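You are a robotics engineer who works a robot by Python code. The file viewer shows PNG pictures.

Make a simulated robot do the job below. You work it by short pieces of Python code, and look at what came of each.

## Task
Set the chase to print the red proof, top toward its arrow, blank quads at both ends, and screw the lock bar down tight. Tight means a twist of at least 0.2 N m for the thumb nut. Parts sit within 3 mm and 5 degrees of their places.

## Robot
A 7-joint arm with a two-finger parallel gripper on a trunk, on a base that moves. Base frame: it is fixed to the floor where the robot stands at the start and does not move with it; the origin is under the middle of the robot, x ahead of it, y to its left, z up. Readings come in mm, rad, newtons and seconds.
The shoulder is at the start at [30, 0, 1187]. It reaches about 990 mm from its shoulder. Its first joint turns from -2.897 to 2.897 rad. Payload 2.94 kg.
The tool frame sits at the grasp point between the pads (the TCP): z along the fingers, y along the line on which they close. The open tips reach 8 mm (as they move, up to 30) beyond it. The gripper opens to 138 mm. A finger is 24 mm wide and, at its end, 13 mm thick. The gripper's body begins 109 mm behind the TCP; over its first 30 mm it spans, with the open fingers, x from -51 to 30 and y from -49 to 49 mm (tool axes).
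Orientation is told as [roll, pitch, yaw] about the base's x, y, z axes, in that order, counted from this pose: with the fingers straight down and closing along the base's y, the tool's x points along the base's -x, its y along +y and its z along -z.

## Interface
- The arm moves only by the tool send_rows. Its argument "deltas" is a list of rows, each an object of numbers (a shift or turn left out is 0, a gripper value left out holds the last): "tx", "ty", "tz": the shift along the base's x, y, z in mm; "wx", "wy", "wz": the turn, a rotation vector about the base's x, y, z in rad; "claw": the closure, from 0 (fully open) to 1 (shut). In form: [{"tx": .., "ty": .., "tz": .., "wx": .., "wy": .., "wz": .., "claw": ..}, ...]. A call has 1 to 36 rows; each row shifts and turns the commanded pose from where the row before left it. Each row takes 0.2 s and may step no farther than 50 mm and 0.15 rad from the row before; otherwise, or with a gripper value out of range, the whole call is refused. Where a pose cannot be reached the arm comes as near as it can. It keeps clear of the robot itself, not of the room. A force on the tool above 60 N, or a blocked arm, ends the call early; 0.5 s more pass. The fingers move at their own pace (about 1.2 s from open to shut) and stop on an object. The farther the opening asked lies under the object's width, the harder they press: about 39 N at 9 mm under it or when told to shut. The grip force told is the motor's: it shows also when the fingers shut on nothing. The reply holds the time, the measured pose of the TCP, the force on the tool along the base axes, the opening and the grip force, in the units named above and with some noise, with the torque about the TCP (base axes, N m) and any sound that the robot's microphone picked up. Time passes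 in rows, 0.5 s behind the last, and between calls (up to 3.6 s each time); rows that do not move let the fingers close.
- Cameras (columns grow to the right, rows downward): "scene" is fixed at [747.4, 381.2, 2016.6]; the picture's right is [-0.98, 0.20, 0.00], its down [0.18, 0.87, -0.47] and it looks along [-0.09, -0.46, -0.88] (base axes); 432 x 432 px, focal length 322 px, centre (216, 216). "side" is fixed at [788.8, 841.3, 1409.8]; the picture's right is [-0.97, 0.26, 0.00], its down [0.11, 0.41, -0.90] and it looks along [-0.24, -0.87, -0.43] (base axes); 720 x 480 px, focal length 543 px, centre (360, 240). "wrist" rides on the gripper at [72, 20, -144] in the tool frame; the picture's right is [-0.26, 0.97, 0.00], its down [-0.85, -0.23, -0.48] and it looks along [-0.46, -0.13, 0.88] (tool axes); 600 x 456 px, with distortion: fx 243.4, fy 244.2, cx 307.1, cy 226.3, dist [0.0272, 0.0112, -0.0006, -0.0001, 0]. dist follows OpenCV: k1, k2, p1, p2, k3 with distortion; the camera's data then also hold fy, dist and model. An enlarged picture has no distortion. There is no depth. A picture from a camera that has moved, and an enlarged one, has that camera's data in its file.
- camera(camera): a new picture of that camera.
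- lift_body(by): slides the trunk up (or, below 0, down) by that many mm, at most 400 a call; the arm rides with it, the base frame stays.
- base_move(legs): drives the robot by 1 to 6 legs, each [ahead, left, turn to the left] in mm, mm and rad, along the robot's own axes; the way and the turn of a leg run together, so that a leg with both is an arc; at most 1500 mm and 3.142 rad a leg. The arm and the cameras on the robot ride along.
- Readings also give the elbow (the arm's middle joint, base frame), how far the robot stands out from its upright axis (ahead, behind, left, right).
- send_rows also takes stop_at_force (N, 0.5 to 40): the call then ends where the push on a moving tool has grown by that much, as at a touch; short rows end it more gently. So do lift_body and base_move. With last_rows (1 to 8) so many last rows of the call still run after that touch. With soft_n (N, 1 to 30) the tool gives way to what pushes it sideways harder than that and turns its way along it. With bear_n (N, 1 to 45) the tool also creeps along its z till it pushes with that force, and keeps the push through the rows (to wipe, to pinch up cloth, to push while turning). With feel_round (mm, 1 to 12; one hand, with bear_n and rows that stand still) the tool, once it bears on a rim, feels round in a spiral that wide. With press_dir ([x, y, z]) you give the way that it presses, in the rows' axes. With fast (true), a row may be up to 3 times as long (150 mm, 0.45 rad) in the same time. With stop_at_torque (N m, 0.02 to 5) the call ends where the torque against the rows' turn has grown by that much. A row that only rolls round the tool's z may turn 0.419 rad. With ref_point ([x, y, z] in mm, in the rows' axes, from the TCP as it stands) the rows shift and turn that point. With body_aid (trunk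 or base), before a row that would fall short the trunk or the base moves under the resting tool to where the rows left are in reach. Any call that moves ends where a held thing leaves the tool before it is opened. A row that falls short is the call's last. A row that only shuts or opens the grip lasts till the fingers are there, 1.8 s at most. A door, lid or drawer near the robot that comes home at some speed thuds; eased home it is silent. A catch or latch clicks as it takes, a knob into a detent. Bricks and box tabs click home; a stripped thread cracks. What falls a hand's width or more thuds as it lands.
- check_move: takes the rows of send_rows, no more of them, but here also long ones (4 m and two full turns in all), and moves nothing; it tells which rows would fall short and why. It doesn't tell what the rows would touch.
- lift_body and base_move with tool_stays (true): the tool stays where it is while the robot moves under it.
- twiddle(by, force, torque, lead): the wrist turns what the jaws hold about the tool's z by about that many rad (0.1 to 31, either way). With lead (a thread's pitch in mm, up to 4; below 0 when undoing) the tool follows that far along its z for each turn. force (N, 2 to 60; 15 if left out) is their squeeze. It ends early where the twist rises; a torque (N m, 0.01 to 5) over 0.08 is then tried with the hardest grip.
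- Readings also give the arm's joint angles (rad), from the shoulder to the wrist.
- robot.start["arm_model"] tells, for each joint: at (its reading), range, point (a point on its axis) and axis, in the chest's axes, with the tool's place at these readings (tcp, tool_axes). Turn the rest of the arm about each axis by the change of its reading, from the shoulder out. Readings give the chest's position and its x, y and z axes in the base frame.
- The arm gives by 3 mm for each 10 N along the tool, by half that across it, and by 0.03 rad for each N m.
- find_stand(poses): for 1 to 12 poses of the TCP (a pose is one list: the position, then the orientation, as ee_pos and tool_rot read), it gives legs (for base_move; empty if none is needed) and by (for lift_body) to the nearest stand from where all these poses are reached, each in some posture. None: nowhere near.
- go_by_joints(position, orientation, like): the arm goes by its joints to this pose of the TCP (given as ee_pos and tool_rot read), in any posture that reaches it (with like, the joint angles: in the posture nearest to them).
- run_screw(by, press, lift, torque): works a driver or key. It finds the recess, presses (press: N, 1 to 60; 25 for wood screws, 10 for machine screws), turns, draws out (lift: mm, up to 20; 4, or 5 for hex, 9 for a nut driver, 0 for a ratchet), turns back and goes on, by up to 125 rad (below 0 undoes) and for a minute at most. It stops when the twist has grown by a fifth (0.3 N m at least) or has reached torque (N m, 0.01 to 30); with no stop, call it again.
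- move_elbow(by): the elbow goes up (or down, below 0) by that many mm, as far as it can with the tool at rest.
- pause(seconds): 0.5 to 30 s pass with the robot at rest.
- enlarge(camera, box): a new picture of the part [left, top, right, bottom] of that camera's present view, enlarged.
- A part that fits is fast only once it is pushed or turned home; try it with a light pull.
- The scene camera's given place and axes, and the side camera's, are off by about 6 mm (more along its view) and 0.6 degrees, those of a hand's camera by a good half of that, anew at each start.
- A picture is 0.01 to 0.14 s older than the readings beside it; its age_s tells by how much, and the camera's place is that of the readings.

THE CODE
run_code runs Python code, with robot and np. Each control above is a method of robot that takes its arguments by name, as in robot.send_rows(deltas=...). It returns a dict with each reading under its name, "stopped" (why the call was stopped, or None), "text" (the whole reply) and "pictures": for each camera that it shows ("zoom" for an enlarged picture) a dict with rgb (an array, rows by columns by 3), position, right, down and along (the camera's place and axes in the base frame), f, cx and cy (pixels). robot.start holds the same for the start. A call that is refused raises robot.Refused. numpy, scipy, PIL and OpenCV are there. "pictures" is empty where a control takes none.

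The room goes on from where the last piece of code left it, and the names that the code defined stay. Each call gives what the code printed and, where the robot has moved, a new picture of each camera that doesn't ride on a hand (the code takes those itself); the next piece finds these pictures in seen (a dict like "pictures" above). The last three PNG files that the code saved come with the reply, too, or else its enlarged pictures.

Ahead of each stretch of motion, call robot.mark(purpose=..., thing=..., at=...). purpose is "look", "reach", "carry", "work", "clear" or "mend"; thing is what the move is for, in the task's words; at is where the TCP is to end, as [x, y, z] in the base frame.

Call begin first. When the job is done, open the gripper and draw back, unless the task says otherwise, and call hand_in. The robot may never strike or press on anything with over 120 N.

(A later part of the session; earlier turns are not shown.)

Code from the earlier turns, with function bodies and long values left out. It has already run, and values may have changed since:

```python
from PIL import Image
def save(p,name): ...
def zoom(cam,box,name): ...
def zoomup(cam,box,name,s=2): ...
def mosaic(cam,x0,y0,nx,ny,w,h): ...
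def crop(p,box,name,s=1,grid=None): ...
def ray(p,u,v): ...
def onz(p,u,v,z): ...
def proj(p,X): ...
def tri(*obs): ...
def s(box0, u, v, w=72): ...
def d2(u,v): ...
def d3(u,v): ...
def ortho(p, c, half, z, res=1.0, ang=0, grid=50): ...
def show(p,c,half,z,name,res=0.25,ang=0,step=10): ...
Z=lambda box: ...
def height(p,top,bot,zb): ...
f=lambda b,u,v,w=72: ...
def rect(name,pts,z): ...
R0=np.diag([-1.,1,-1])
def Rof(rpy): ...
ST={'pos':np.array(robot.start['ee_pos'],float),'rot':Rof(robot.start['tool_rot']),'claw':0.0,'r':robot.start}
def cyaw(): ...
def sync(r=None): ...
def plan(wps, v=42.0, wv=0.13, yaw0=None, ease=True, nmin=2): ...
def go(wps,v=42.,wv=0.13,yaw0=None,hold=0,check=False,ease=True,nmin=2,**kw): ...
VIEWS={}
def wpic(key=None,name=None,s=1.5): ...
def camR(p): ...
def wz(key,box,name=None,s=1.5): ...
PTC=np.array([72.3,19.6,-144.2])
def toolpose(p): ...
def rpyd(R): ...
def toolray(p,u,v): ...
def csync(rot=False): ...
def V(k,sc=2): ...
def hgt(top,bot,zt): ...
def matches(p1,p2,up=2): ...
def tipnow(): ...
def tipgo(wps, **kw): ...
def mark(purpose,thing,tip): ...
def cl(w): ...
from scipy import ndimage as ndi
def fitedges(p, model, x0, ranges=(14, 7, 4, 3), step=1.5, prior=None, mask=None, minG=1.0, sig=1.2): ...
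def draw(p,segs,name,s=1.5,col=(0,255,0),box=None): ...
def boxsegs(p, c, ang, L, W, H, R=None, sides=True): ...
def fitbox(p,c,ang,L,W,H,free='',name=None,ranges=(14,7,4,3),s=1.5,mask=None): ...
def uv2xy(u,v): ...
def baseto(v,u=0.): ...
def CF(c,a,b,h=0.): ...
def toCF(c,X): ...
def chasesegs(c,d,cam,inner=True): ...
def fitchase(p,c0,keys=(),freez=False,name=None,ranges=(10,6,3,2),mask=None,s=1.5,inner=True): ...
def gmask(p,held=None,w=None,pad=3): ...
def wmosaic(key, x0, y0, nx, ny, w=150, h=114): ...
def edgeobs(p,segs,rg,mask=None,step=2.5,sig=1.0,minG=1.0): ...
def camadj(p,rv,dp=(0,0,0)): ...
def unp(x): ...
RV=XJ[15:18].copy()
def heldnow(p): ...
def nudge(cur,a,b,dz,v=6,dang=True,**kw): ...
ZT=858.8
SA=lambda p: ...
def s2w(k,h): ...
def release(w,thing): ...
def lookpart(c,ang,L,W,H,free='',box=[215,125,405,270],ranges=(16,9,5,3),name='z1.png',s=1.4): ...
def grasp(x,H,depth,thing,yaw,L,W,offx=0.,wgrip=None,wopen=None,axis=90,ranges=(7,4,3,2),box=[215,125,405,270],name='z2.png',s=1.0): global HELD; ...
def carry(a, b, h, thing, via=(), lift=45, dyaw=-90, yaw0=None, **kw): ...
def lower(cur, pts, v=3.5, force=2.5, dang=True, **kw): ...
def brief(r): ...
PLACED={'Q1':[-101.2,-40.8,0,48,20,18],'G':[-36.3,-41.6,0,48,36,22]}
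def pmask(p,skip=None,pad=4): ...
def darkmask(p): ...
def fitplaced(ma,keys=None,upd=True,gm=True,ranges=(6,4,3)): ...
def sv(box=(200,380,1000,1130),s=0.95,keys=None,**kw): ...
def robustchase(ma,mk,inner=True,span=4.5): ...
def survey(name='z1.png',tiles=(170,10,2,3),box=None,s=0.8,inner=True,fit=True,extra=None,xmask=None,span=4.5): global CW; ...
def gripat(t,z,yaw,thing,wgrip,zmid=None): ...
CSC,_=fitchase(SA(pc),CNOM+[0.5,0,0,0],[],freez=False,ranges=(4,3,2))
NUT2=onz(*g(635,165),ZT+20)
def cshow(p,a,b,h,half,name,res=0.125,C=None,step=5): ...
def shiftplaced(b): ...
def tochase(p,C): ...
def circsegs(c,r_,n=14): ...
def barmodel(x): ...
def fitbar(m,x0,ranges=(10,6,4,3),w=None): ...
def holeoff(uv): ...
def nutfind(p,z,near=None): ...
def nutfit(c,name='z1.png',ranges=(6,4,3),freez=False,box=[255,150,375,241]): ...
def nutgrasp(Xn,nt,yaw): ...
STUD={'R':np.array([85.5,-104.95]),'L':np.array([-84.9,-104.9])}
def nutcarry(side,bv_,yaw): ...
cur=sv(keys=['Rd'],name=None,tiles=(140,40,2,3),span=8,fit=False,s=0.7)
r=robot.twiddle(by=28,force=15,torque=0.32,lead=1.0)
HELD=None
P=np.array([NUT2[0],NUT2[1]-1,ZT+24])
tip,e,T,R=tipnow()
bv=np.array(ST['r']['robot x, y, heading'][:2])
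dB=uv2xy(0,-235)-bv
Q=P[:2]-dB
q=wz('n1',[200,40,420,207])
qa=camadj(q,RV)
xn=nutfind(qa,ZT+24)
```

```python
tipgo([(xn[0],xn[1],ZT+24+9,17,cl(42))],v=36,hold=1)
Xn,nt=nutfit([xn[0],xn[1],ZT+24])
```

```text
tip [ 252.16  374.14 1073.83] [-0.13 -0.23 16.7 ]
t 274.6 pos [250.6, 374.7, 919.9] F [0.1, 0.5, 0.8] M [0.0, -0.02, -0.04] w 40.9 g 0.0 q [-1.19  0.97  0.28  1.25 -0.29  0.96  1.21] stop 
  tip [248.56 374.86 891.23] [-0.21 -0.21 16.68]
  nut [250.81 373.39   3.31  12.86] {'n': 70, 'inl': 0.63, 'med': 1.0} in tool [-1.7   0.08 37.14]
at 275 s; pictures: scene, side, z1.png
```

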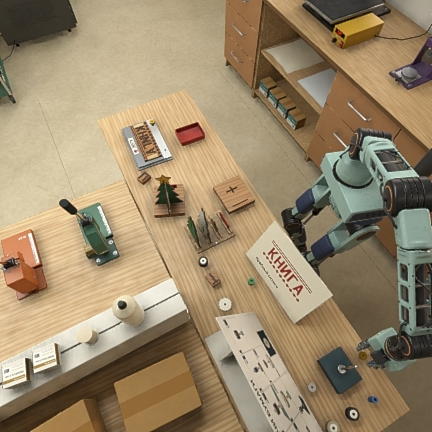

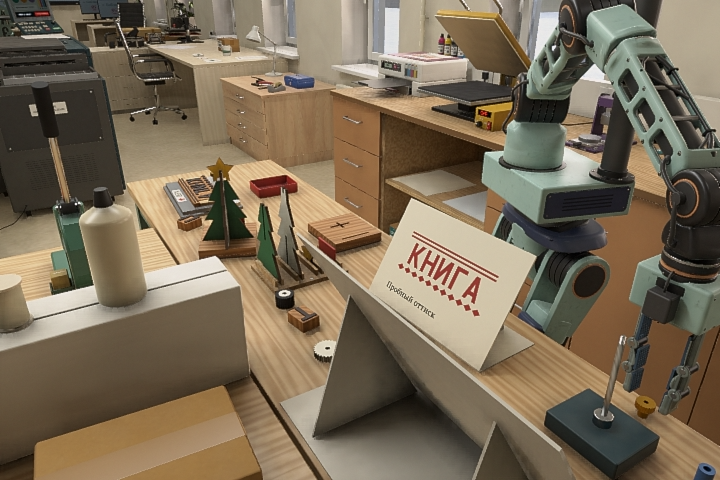

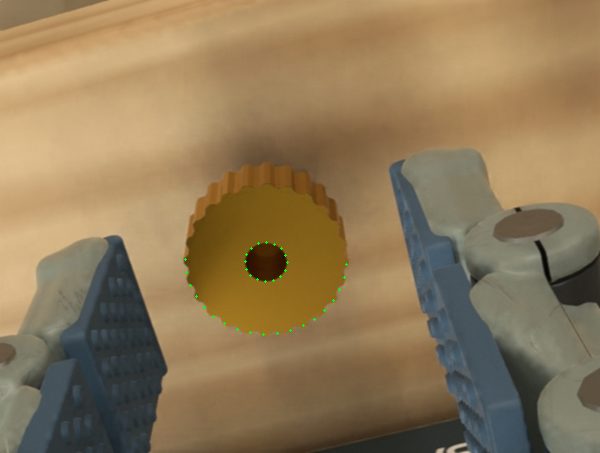

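```python
out=nutgrasp(Xn,nt-[0,0,0.8],17)
if out is not None and 23.5<ST['r']['width']<27:
    Xn,nt=out; HELD=dict(c=nt.copy(),R=R0.copy(),L=26,W=26,H=24)
    CW=np.array([899.3,-656.6,13.38,870.])
    nutcarry('L',-500,103.4)
    cur=sv(keys=['Rd'],name='z2.png',tiles=(140,40,2,3),span=8,fit=False,s=0.8,box=(0,0,1000,1000))
```

```text
t 276.0 pos [253.7, 370.8, 904.3] F [-0.1, 0.2, -0.7] M [0.0, 0.01, 0.01] w 40.9 g 0.1 q [-1.18  0.98  0.28  1.26 -0.29  0.93  1.2 ] stop 
  nut [251.71 373.96   3.3   12.77] {'n': 73, 'inl': 0.58, 'med': 0.94} in tool [ 0.47  3.52 21.05]
t 276.9 pos [251.9, 371.3, 904.6] F [0.5, 0.0, -0.2] M [0.02, -0.04, 0.0] w 40.9 g 0.1 q [-1.19  0.99  0.28  1.26 -0.29  0.94  1.2 ] stop 
  nut [251.89 375.73   3.31  12.83] {'n': 73, 'inl': 0.6, 'med': 1.07} in tool [-0.73  2.11 23.18]
t 277.7 pos [251.7, 371.4, 904.7] F [-0.4, -0.9, 0.4] M [0.02, 0.01, -0.02] w 24.8 g 20.7 q [-1.19  0.99  0.28  1.26 -0.29  0.94  1.2 ] stop 
    ['mean force: [0.17, -0.11, 0.07]']
  nut [252.27 375.29   3.32  12.77] {'n': 72, 'inl': 0.58, 'med': 0.95} in tool [-1.03  1.48 23.18]
  tip [251.13 375.57 877.28] [-0.18 -0.25 17.21]
  tip [251.13 375.57 877.28] [-0.18 -0.25 17.21]
t 283.6 pos [708.2, -343.7, 1114.9] F [-0.5, 0.0, -0.5] M [0.01, 0.02, 0.01] w 24.8 g 20.8 q [ 0.36  0.76  0.36  1.06 -0.25  1.36 -1.87] stop 
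  tip [ 706.41 -343.45 1087.48] [ -0.22   0.07 103.36]
t 286.4 pos [780.0, -598.0, 1116.7] F [-0.8, -0.8, -0.6] M [-0.05, 0.03, 0.02] w 24.8 g 21.3 q [ 0.37  0.76  0.36  1.05 -0.25  1.37 -1.87] stop 
  base u,v 0.9817500000000066 -500.05395
  tip [ 777.89 -597.98 1087.3 ] [ -0.05  -0.3  103.34]
t 288.1 pos [780.9, -599.9, 973.3] F [0.3, 0.2, 0.1] M [0.02, 0.02, -0.03] w 24.8 g 21.3 q [ 0.37  0.9   0.33  1.22 -0.28  1.06 -1.84] stop 
  tip [ 779.12 -600.76  945.54] [ -0.15  -0.39 103.4 ]
  chase [ 899.97 -656.13   13.35  869.81] {} {'n': 177, 'inl': 0.95, 'med': 0.26}
  held in chase a,b,h,ang [ -82.77 -104.18   57.26    0.05]
    Rd [  0.14 -73.21   0.09] {'n': 157, 'inl': 0.92, 'med': 0.59}
at 288 s; pictures: scene, side, z1.png, z2.png
```

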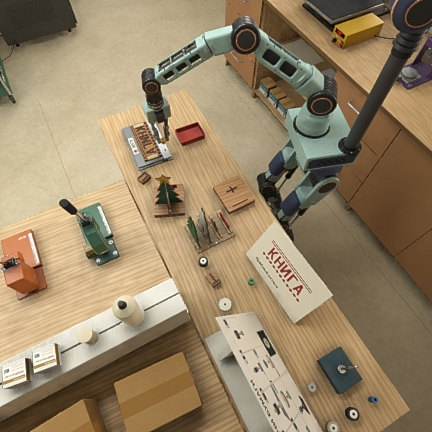

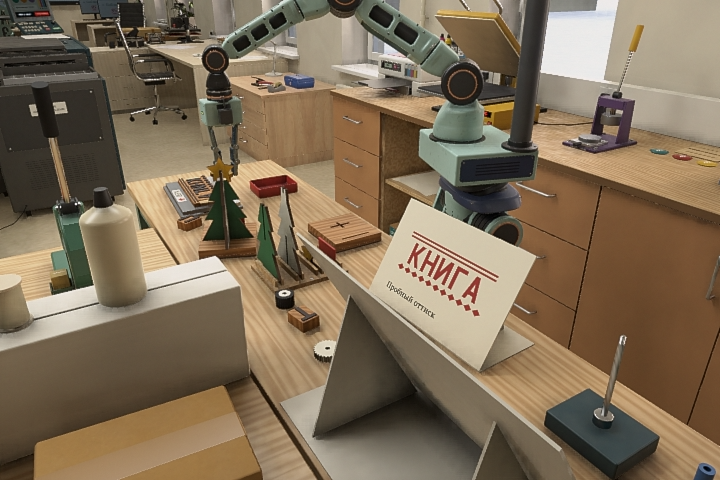

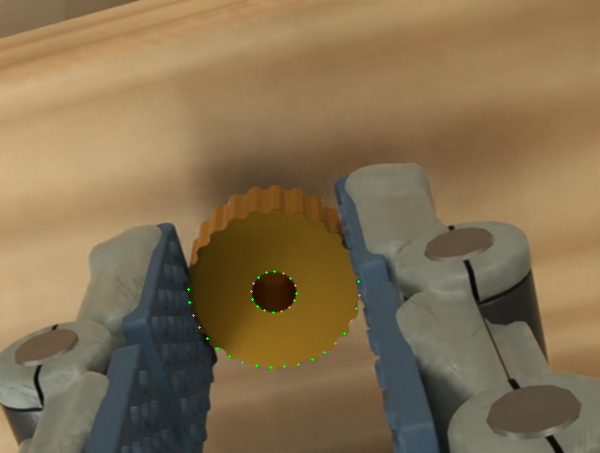

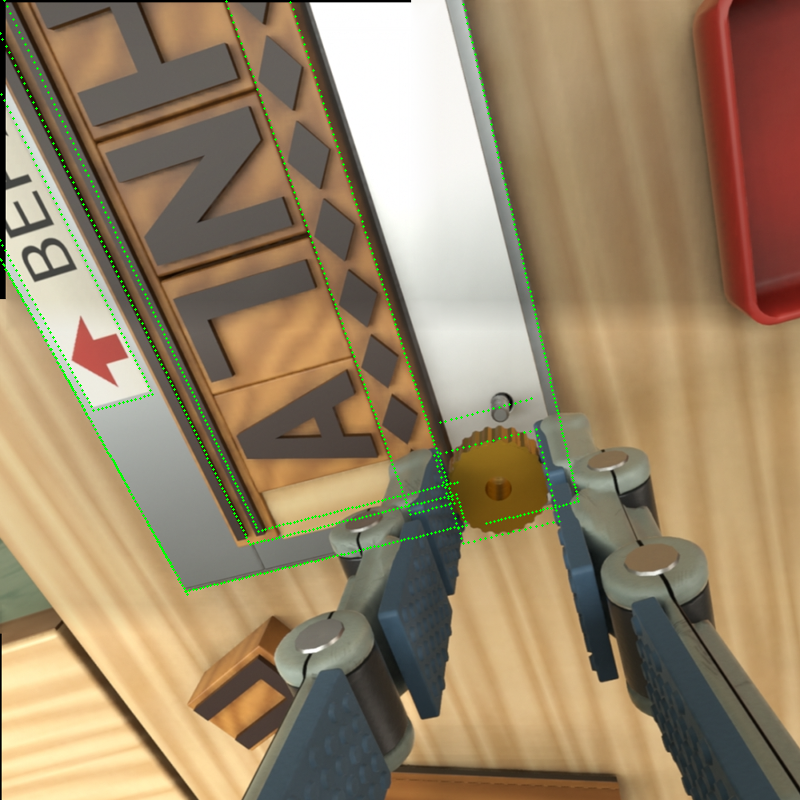

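```python
ma=VIEWS['ma']; st=toCF(CW,onz(ma,500/0.8,414/0.8,CW[3]+22.5)); print('stud',st)
HELD['c']=PTC+(HELD['c']-PTC)*(144.2+21.6)/(144.2+HELD['c'][2]); c,a=heldnow(VIEWS['m']); cur=np.r_[toCF(CW,c)-[0,0,24],0]; print(HELD['c'],cur)
SL=(st[:2]+STUD['L'])/2 if np.linalg.norm(st[:2]-STUD['L'])<1.5 else STUD['L']
r=lower(cur,[(*SL,38),(*SL,26)],v=7,force=3,dang=False)
cur=sv(keys=['Rd'],name=None,tiles=(140,40,2,3),span=8,fit=False,s=0.7)
zs=zoomup('scene',[150,136,180,166],'z2.png',2)
```

```text
stud [ -83.2  -105.01   22.5 ]
[-0.34  1.65 21.6 ] [ -82.07 -104.36   58.83    0.  ]
t 290.1 pos [779.0, -595.6, 941.1] F [0.2, 0.0, 0.0] M [-0.03, 0.02, 0.0] w 24.8 g 21.3 q [ 0.36  0.94  0.32  1.25 -0.3   1.   -1.82] stop 
  chase [ 899.92 -655.76   13.7   870.83] {} {'n': 120, 'inl': 0.67, 'med': 0.5}
  held in chase a,b,h,ang [ -88.83 -105.63   24.06   -0.36]
    Rd [  0.14 -73.66  -0.31] {'n': 140, 'inl': 0.8, 'med': 0.57}
at 290 s; pictures: scene, side, z2.png
```

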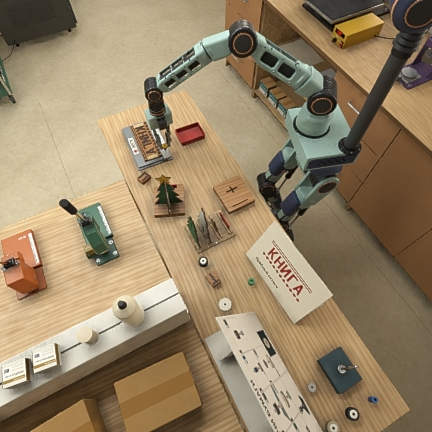

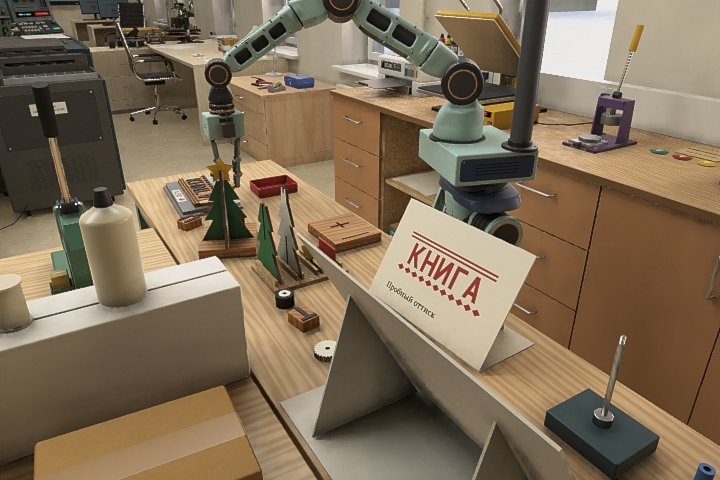

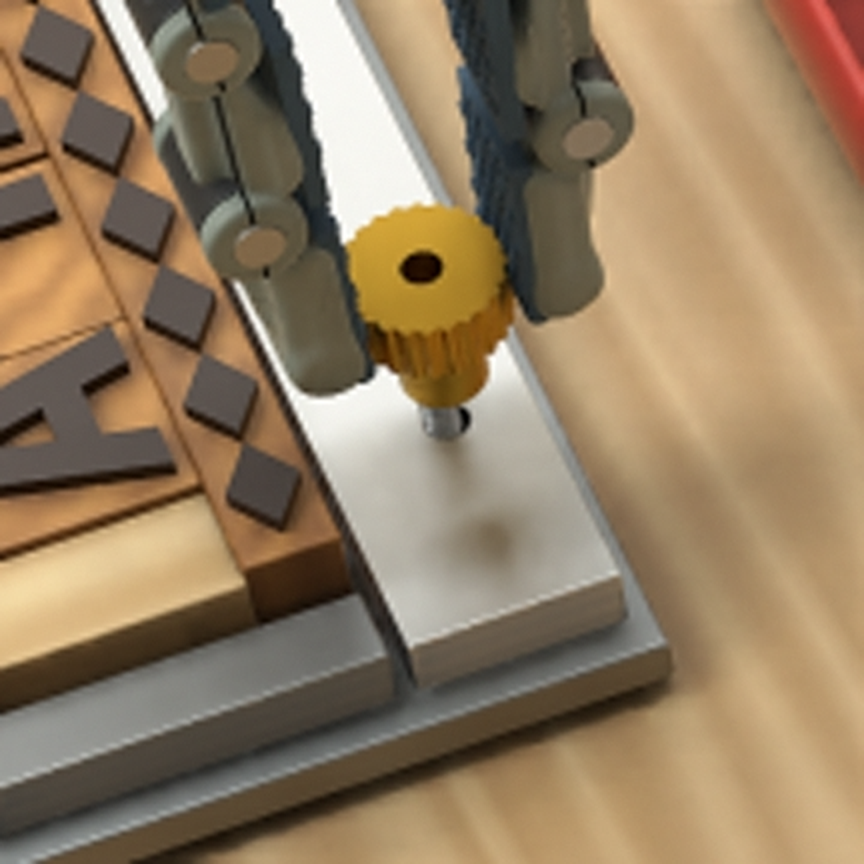

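```python
from scipy.optimize import minimize
REF=(ma,np.array([899.97,-656.13,13.35,869.81])); STREF=st.copy()
def darkness(p):
    I=p['rgb'].astype(np.float32); return ndi.gaussian_filter(np.clip((0.42-(I[...,0]-I[...,2])/(I[...,0]+1))/0.2,0,1),1.5)
aa,bb=np.meshgrid(np.arange(-88,25,0.3),np.arange(-79.5,-18,0.3))
def samp(p,D,C):
    t=np.radians(C[2]); X=np.stack([C[0]+aa*np.sin(t)+bb*np.cos(t),C[1]-aa*np.cos(t)+bb*np.sin(t),0*aa+C[3]+24.5],-1); uv=proj(p,X)-0.5
    return ndi.map_coordinates(D,[uv[...,1],uv[...,0]],order=1,cval=np.nan)
IREF=samp(REF[0],darkness(REF[0]),REF[1])
def register(p,C0):
    D=darkness(p)
    def cost(C,sg):
        I=samp(p,D,C); ok=np.isfinite(I)&np.isfinite(IREF); return 1-np.corrcoef(I[ok],IREF[ok])[0,1]
    best=min(((cost(C0+[dx,dy,0,0],0),dx,dy) for dx in np.arange(-4,4.1,1) for dy in np.arange(-4,4.1,1)))
    C1=C0+[best[1],best[2],0,0]
    so=minimize(cost,C1,args=(0,),method='Nelder-Mead',options=dict(initial_simplex=np.vstack([C1,C1+np.diag([.6,.6,.3,1.])]),xatol=0.02,fatol=1e-5,maxfev=600)); print('  reg',so.x,round(1-so.fun,3)); return so.x
def nutnow(new=True):
    global CW
    m=wmosaic('m',140,20,2,3) if new else VIEWS['m']; pa=camadj(m,RV); CW=register(pa,REF[1]); c,a=heldnow(m); cur=np.r_[toCF(CW,c)-[0,0,24],0]; print('  nut',cur,'off',cur[:2]-STREF[:2]); return cur
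cur=nutnow(False)
sc2=tochase(SA(zs),CSC); print('scene: nut',onz(sc2,421.5/2,267/2,cur[2]+24),'stud',onz(sc2,432/2,(262+4*28.8)/2,22.5))
cshow(camadj(VIEWS['m'],RV),-60,-70,24.5,(60,55),'z1.png',res=0.2,step=10)
```

```text
reg [ 899.51 -654.47   13.3   869.75] 0.989
  nut [ -86.74 -106.15   25.14    0.  ] off [-3.54 -1.14]
scene: nut [ -88.04 -104.5    49.14] stud [ -86.3  -103.07   22.5 ]
at 290 s; pictures: z1.png
```

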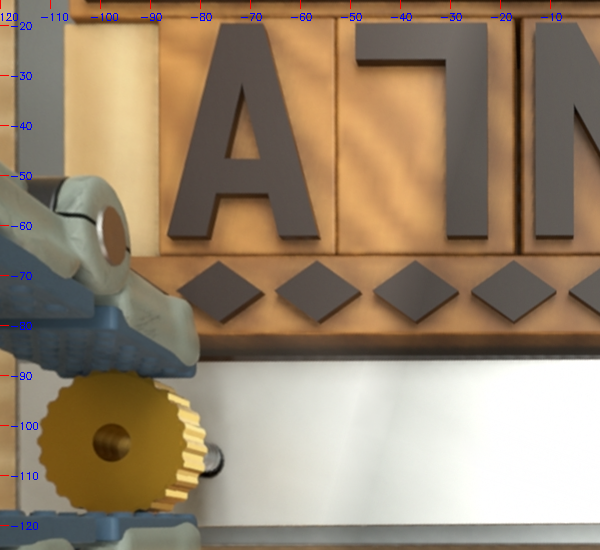

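```python
r=lower(cur,[(cur[0]+3.1,cur[1]+1.1,cur[2]-0.3)],v=0.9,force=3,dang=False)
cur=nutnow(); off=cur[:2]-STREF[:2]
if np.linalg.norm(off)<1.0:
    t=cur[:2]-0.7*off
    r=lower(cur,[(*t,cur[2]-1.2),(*t,11.5)],v=1.4,force=3,dang=False)
    cur=nutnow()
zs=zoomup('scene',[150,136,180,166],'z2.png',2)
```

```text
t 291.5 pos [782.5, -598.0, 939.9] F [-0.7, -0.3, -0.2] M [0.03, 0.0, 0.02] w 24.8 g 21.4 q [ 0.36  0.95  0.32  1.23 -0.3   1.01 -1.83] stop 
  reg [ 900.64 -654.44   13.34  869.46] 0.98
  nut [ -83.07 -104.03   24.36    0.  ] off [0.13 0.98]
t 294.2 pos [781.2, -597.7, 931.0] F [0.3, 0.3, -0.1] M [0.04, -0.04, 0.0] w 24.8 g 20.4 q [ 0.36  0.95  0.31  1.25 -0.3   0.99 -1.83] stop stopped in row 11: the force on the tool changed by as much as was ask
  reg [ 900.08 -655.17   13.34  870.71] 0.977
  nut [ -83.62 -105.     15.19    0.  ] off [-0.42  0.01]
at 294 s; pictures: scene, side, z2.png
```

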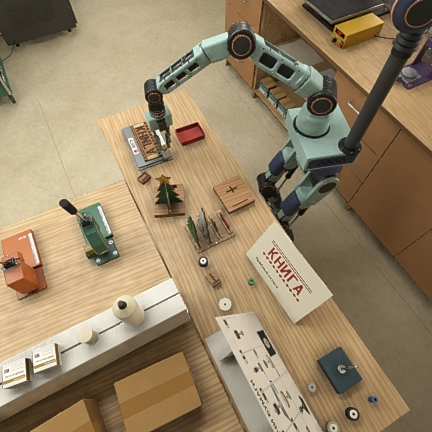

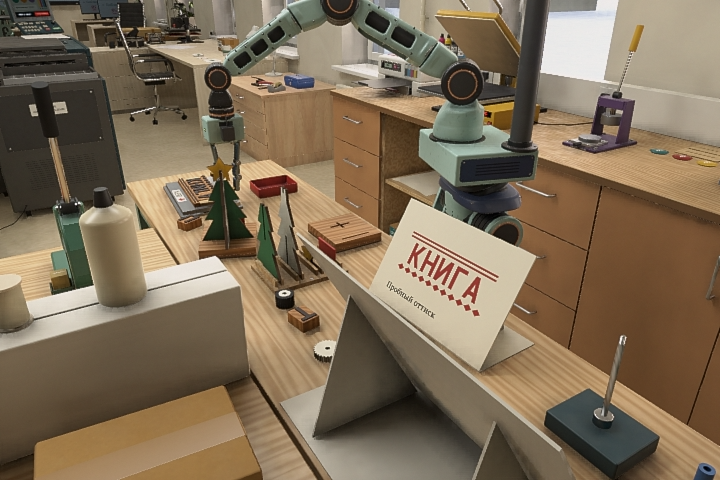

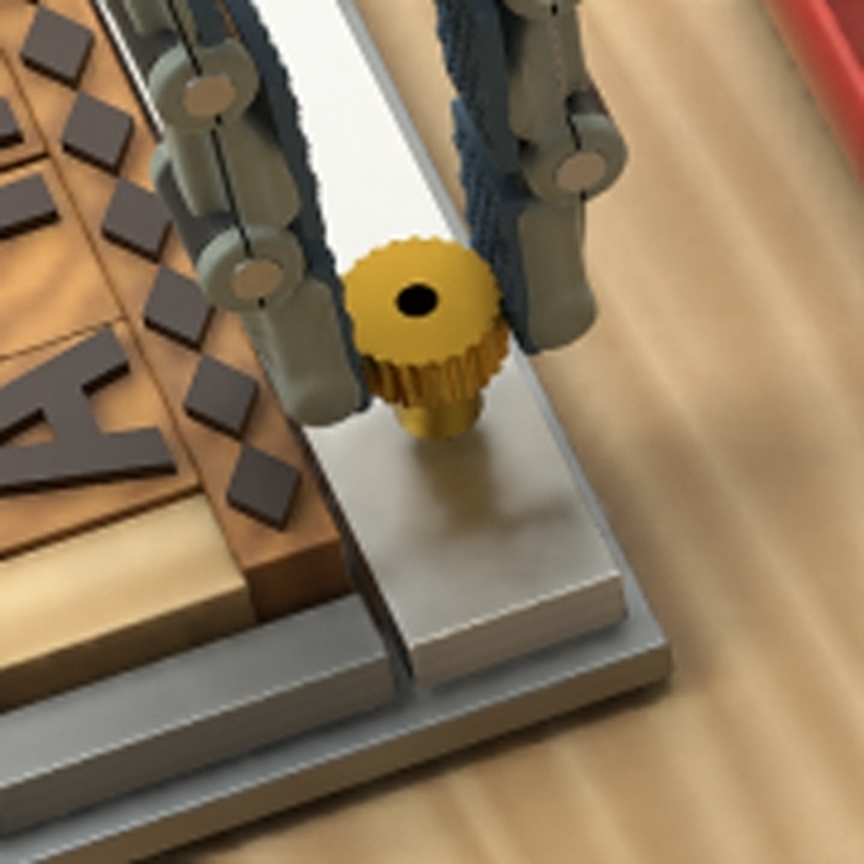

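```python
tip,e,T,R=tipnow(); mark('work','thumb nut',tip-[0,0,3.5])
r=robot.twiddle(by=31,force=15,torque=0.32,lead=1.0); sync(r); brief(r); print(r['stopped']); ST['claw']=cl(r['width'])
tipnow()
zs=zoomup('scene',[150,136,180,166],'z2.png',2)
q=wz('tw',[200,110,420,277],'z1.png',1.0)
```

```text
tip [ 778.27 -598.42  902.8 ] [ -0.26  -0.48 103.42]
t 348.8 pos [781.0, -598.2, 927.3] F [-0.3, -1.2, 0.1] M [0.01, -0.02, -0.02] w 37.6 g 0.0 q [ 0.12  0.94 -0.11  1.24  0.11  0.96  0.42] stop the twist at the wrist rose to the torque asked for
    ['mean force: [0.15, 0.11, -0.03]', 'fingers rolled: 25.464', 'strokes: 10', 'stopped: the twist at the wrist rose to the torque asked for']
the twist at the wrist rose to the torque asked for
  tip [ 780.46 -595.75  898.69] [  0.16   0.13 -39.21]
at 349 s; pictures: scene, side, z2.png, z1.png
```

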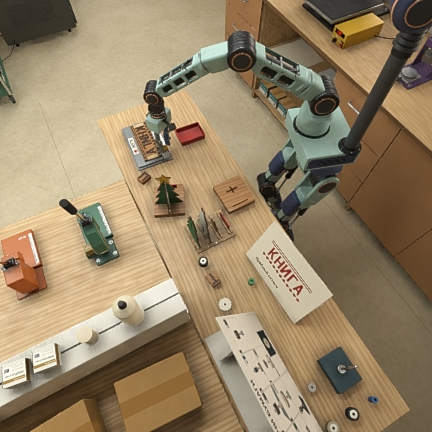

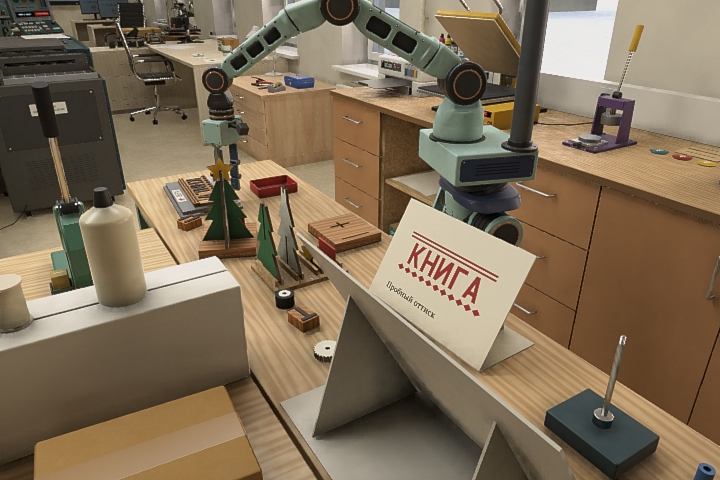

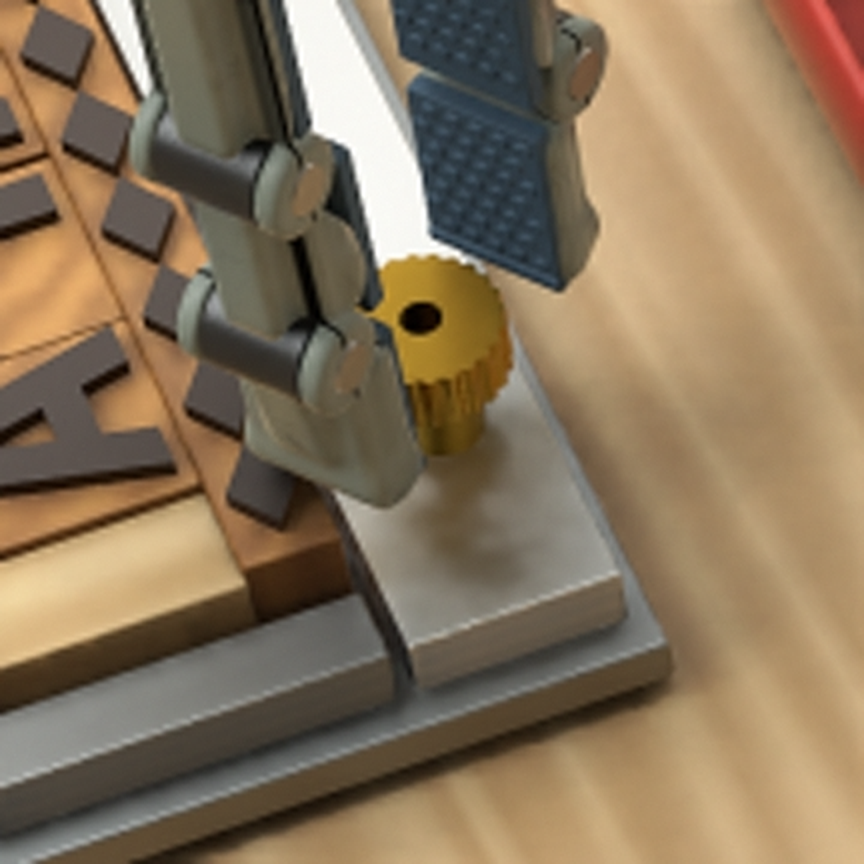

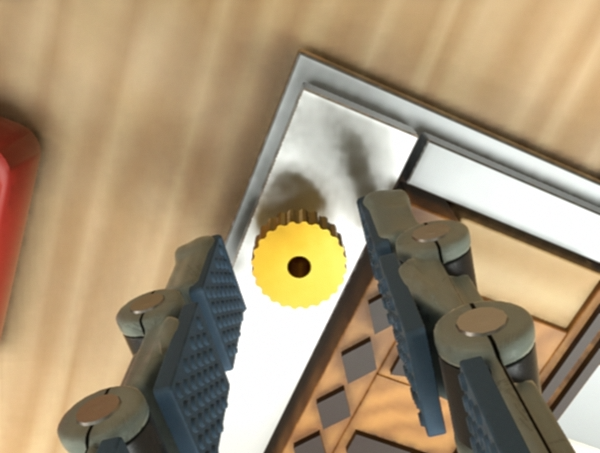

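```python
HELD=None; PLACED['nL']=[-84.5,-104.9,0,26,26,36]
tip,e,T,R=tipnow(); mark('clear','thumb nut',[770,-650,1090])
tipgo([(tip[0],tip[1],tip[2]+35,e[2],cl(45)),(770,-650,1090,e[2],0.0)],hold=1)
sv(keys=['Rd'],name=None,tiles=(200,40,2,2),span=8)
ma=VIEWS['ma']; shiftkeep={k:list(v) for k,v in PLACED.items()}
for k,a in dict(Q1=-101.7,A=-73.5,G=-37.3,I=0.3,H=37.6,K=73.9,Q2=102).items(): PLACED[k][:3]=[a,-41.1,0]
fitplaced(ma,['Q1','A','G','I','H','K','Q2','R2','Rd'],ranges=(2,2),upd=False)
cshow(ma,0,-42,22,(140,90),'z1.png',res=0.28,step=20)
zs=zoomup('scene',[115,115,175,175],'z2.png',2)
a=np.asarray(robot.start['pictures']['scene']['rgb']).astype(np.uint8); b=np.asarray(robot.camera(camera='scene')['pictures']['scene']['rgb']).astype(np.uint8)
Image.fromarray(np.hstack([a[80:,90:],b[80:,90:]])).resize((1368,704),Image.LANCZOS).save('z3.png')
```

```text
tip [ 780.46 -595.75  898.69] [  0.16   0.13 -39.21]
  tip [ 780.46 -595.75  898.69] [  0.16   0.13 -39.21]
t 350.7 pos [768.6, -650.3, 1117.9] F [-0.2, 0.1, 0.9] M [0.01, 0.05, 0.01] w 137.4 g 0.2 q [ 0.2   0.74 -0.13  1.04  0.09  1.36  0.35] stop 
  tip [ 768.34 -648.03 1089.5 ] [  0.13   0.05 -39.16]
  chase [ 901.61 -654.54   13.37  867.65] {} {'n': 394, 'inl': 0.97, 'med': 0.03}
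    Rd [ -1.19 -72.89  -0.04] {'n': 304, 'inl': 0.8, 'med': 0.47}
    Q1 [-101.54  -41.36   -0.08] {'n': 63, 'inl': 0.98, 'med': 0.54}
    A [-73.93 -41.19  -0.02] {'n': 95, 'inl': 0.95, 'med': 0.67}
    G [-36.93 -41.25   0.  ] {'n': 96, 'inl': 0.76, 'med': 0.7}
    I [  0.54 -41.3    0.03] {'n': 97, 'inl': 1.0, 'med': 0.49}
    H [ 37.87 -41.28  -0.47] {'n': 91, 'inl': 0.9, 'med': 0.58}
    K [ 74.2  -41.45  -0.14] {'n': 62, 'inl': 0.94, 'med': 0.16}
    Q2 [102.8  -39.97   0.11] {'n': 80, 'inl': 0.99, 'med': 0.17}
    R2 [ 1.22 -9.05 -0.21] {'n': 286, 'inl': 0.99, 'med': 0.48}
    Rd [ -1.23 -72.94  -0.04] {'n': 278, 'inl': 0.95, 'med': 0.49}
at 351 s; pictures: scene, side, z1.png, z2.png, z3.png
```

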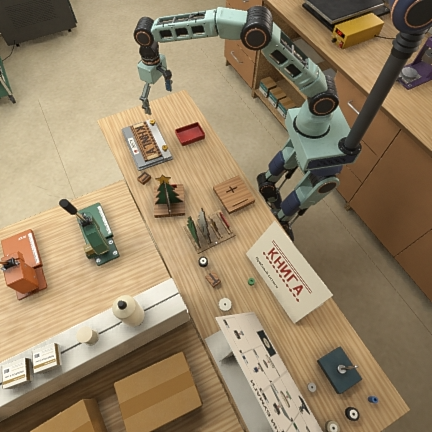

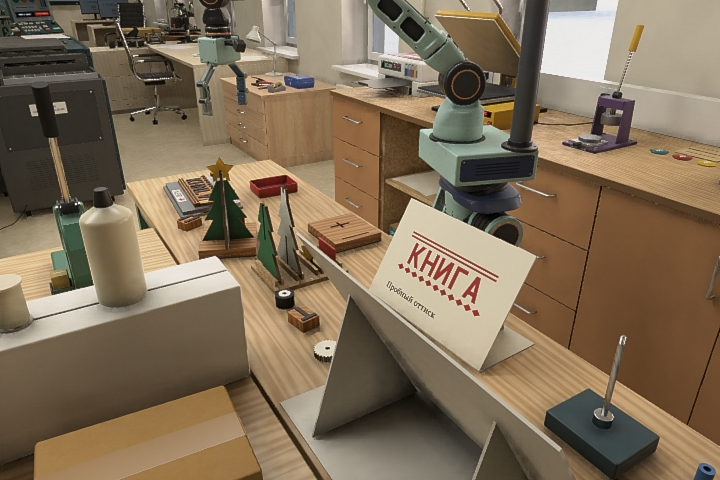

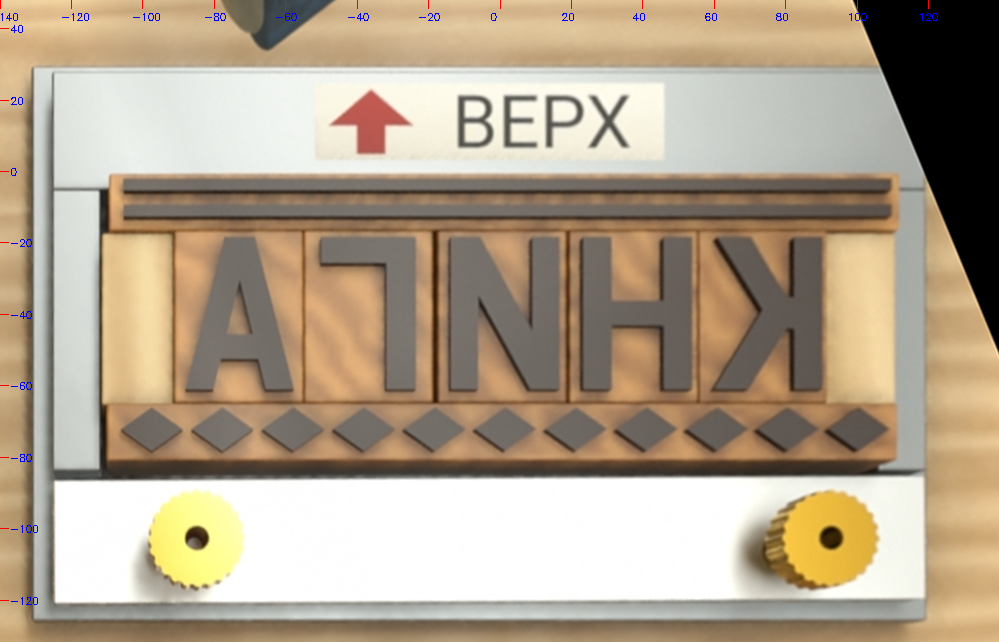

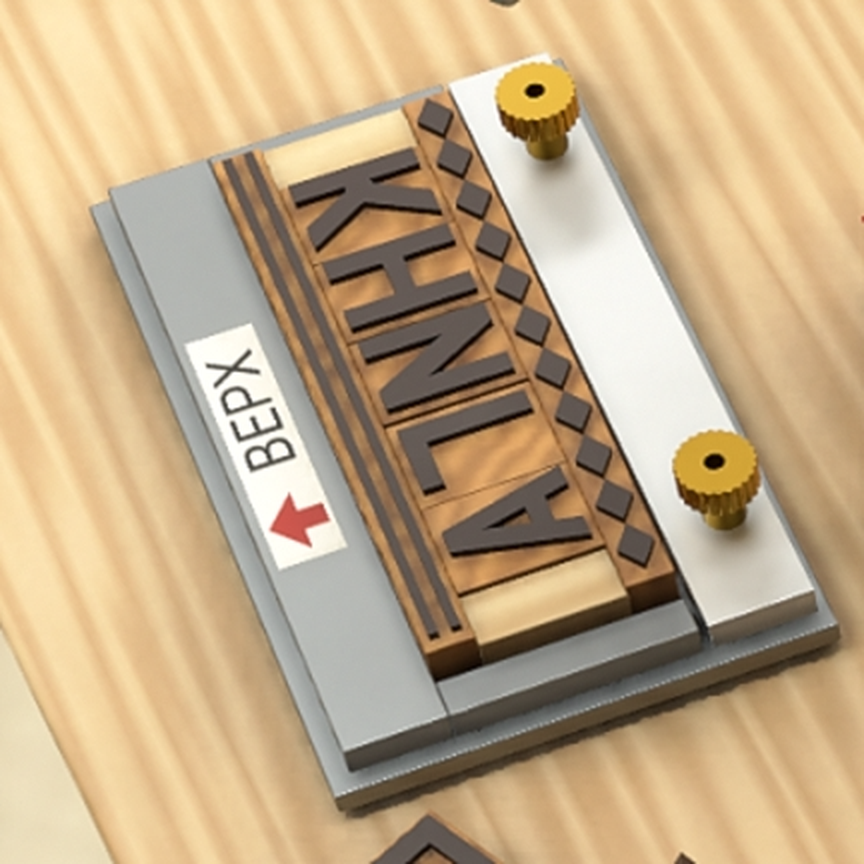

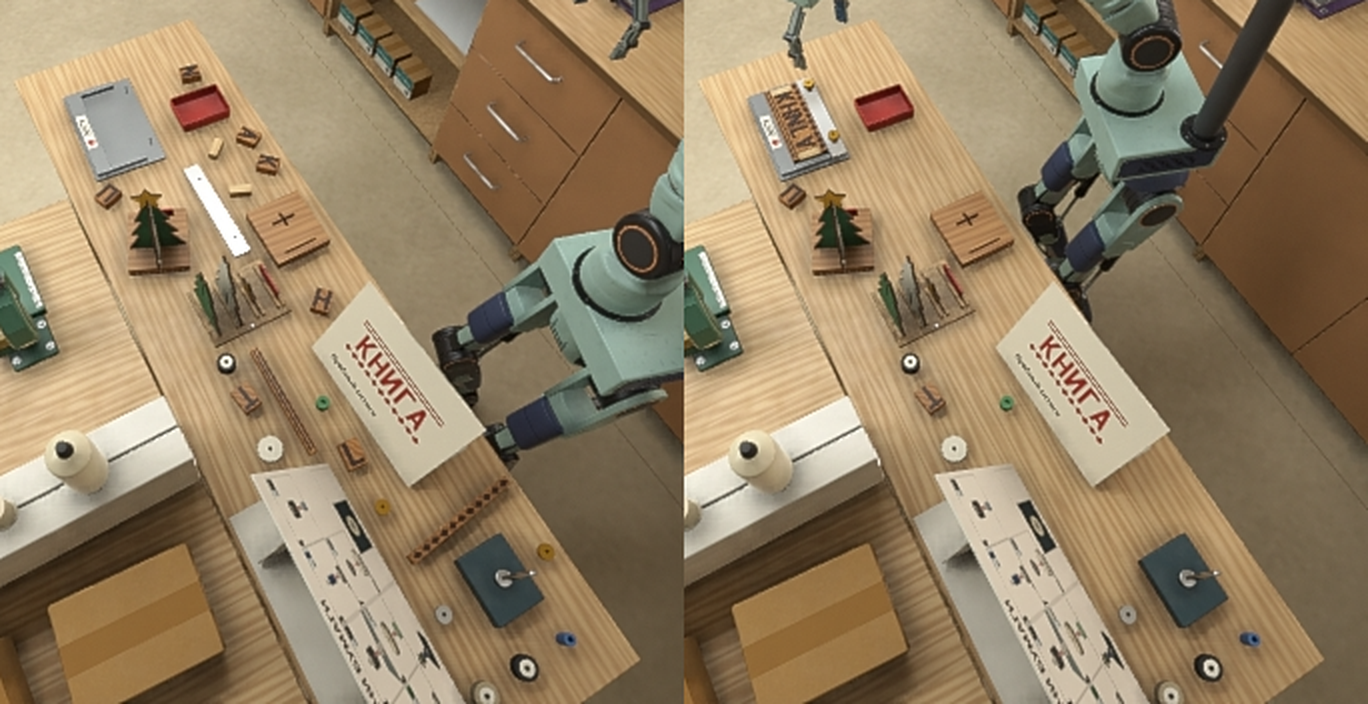

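Request:
hand_in()

```text
Handed in.
```

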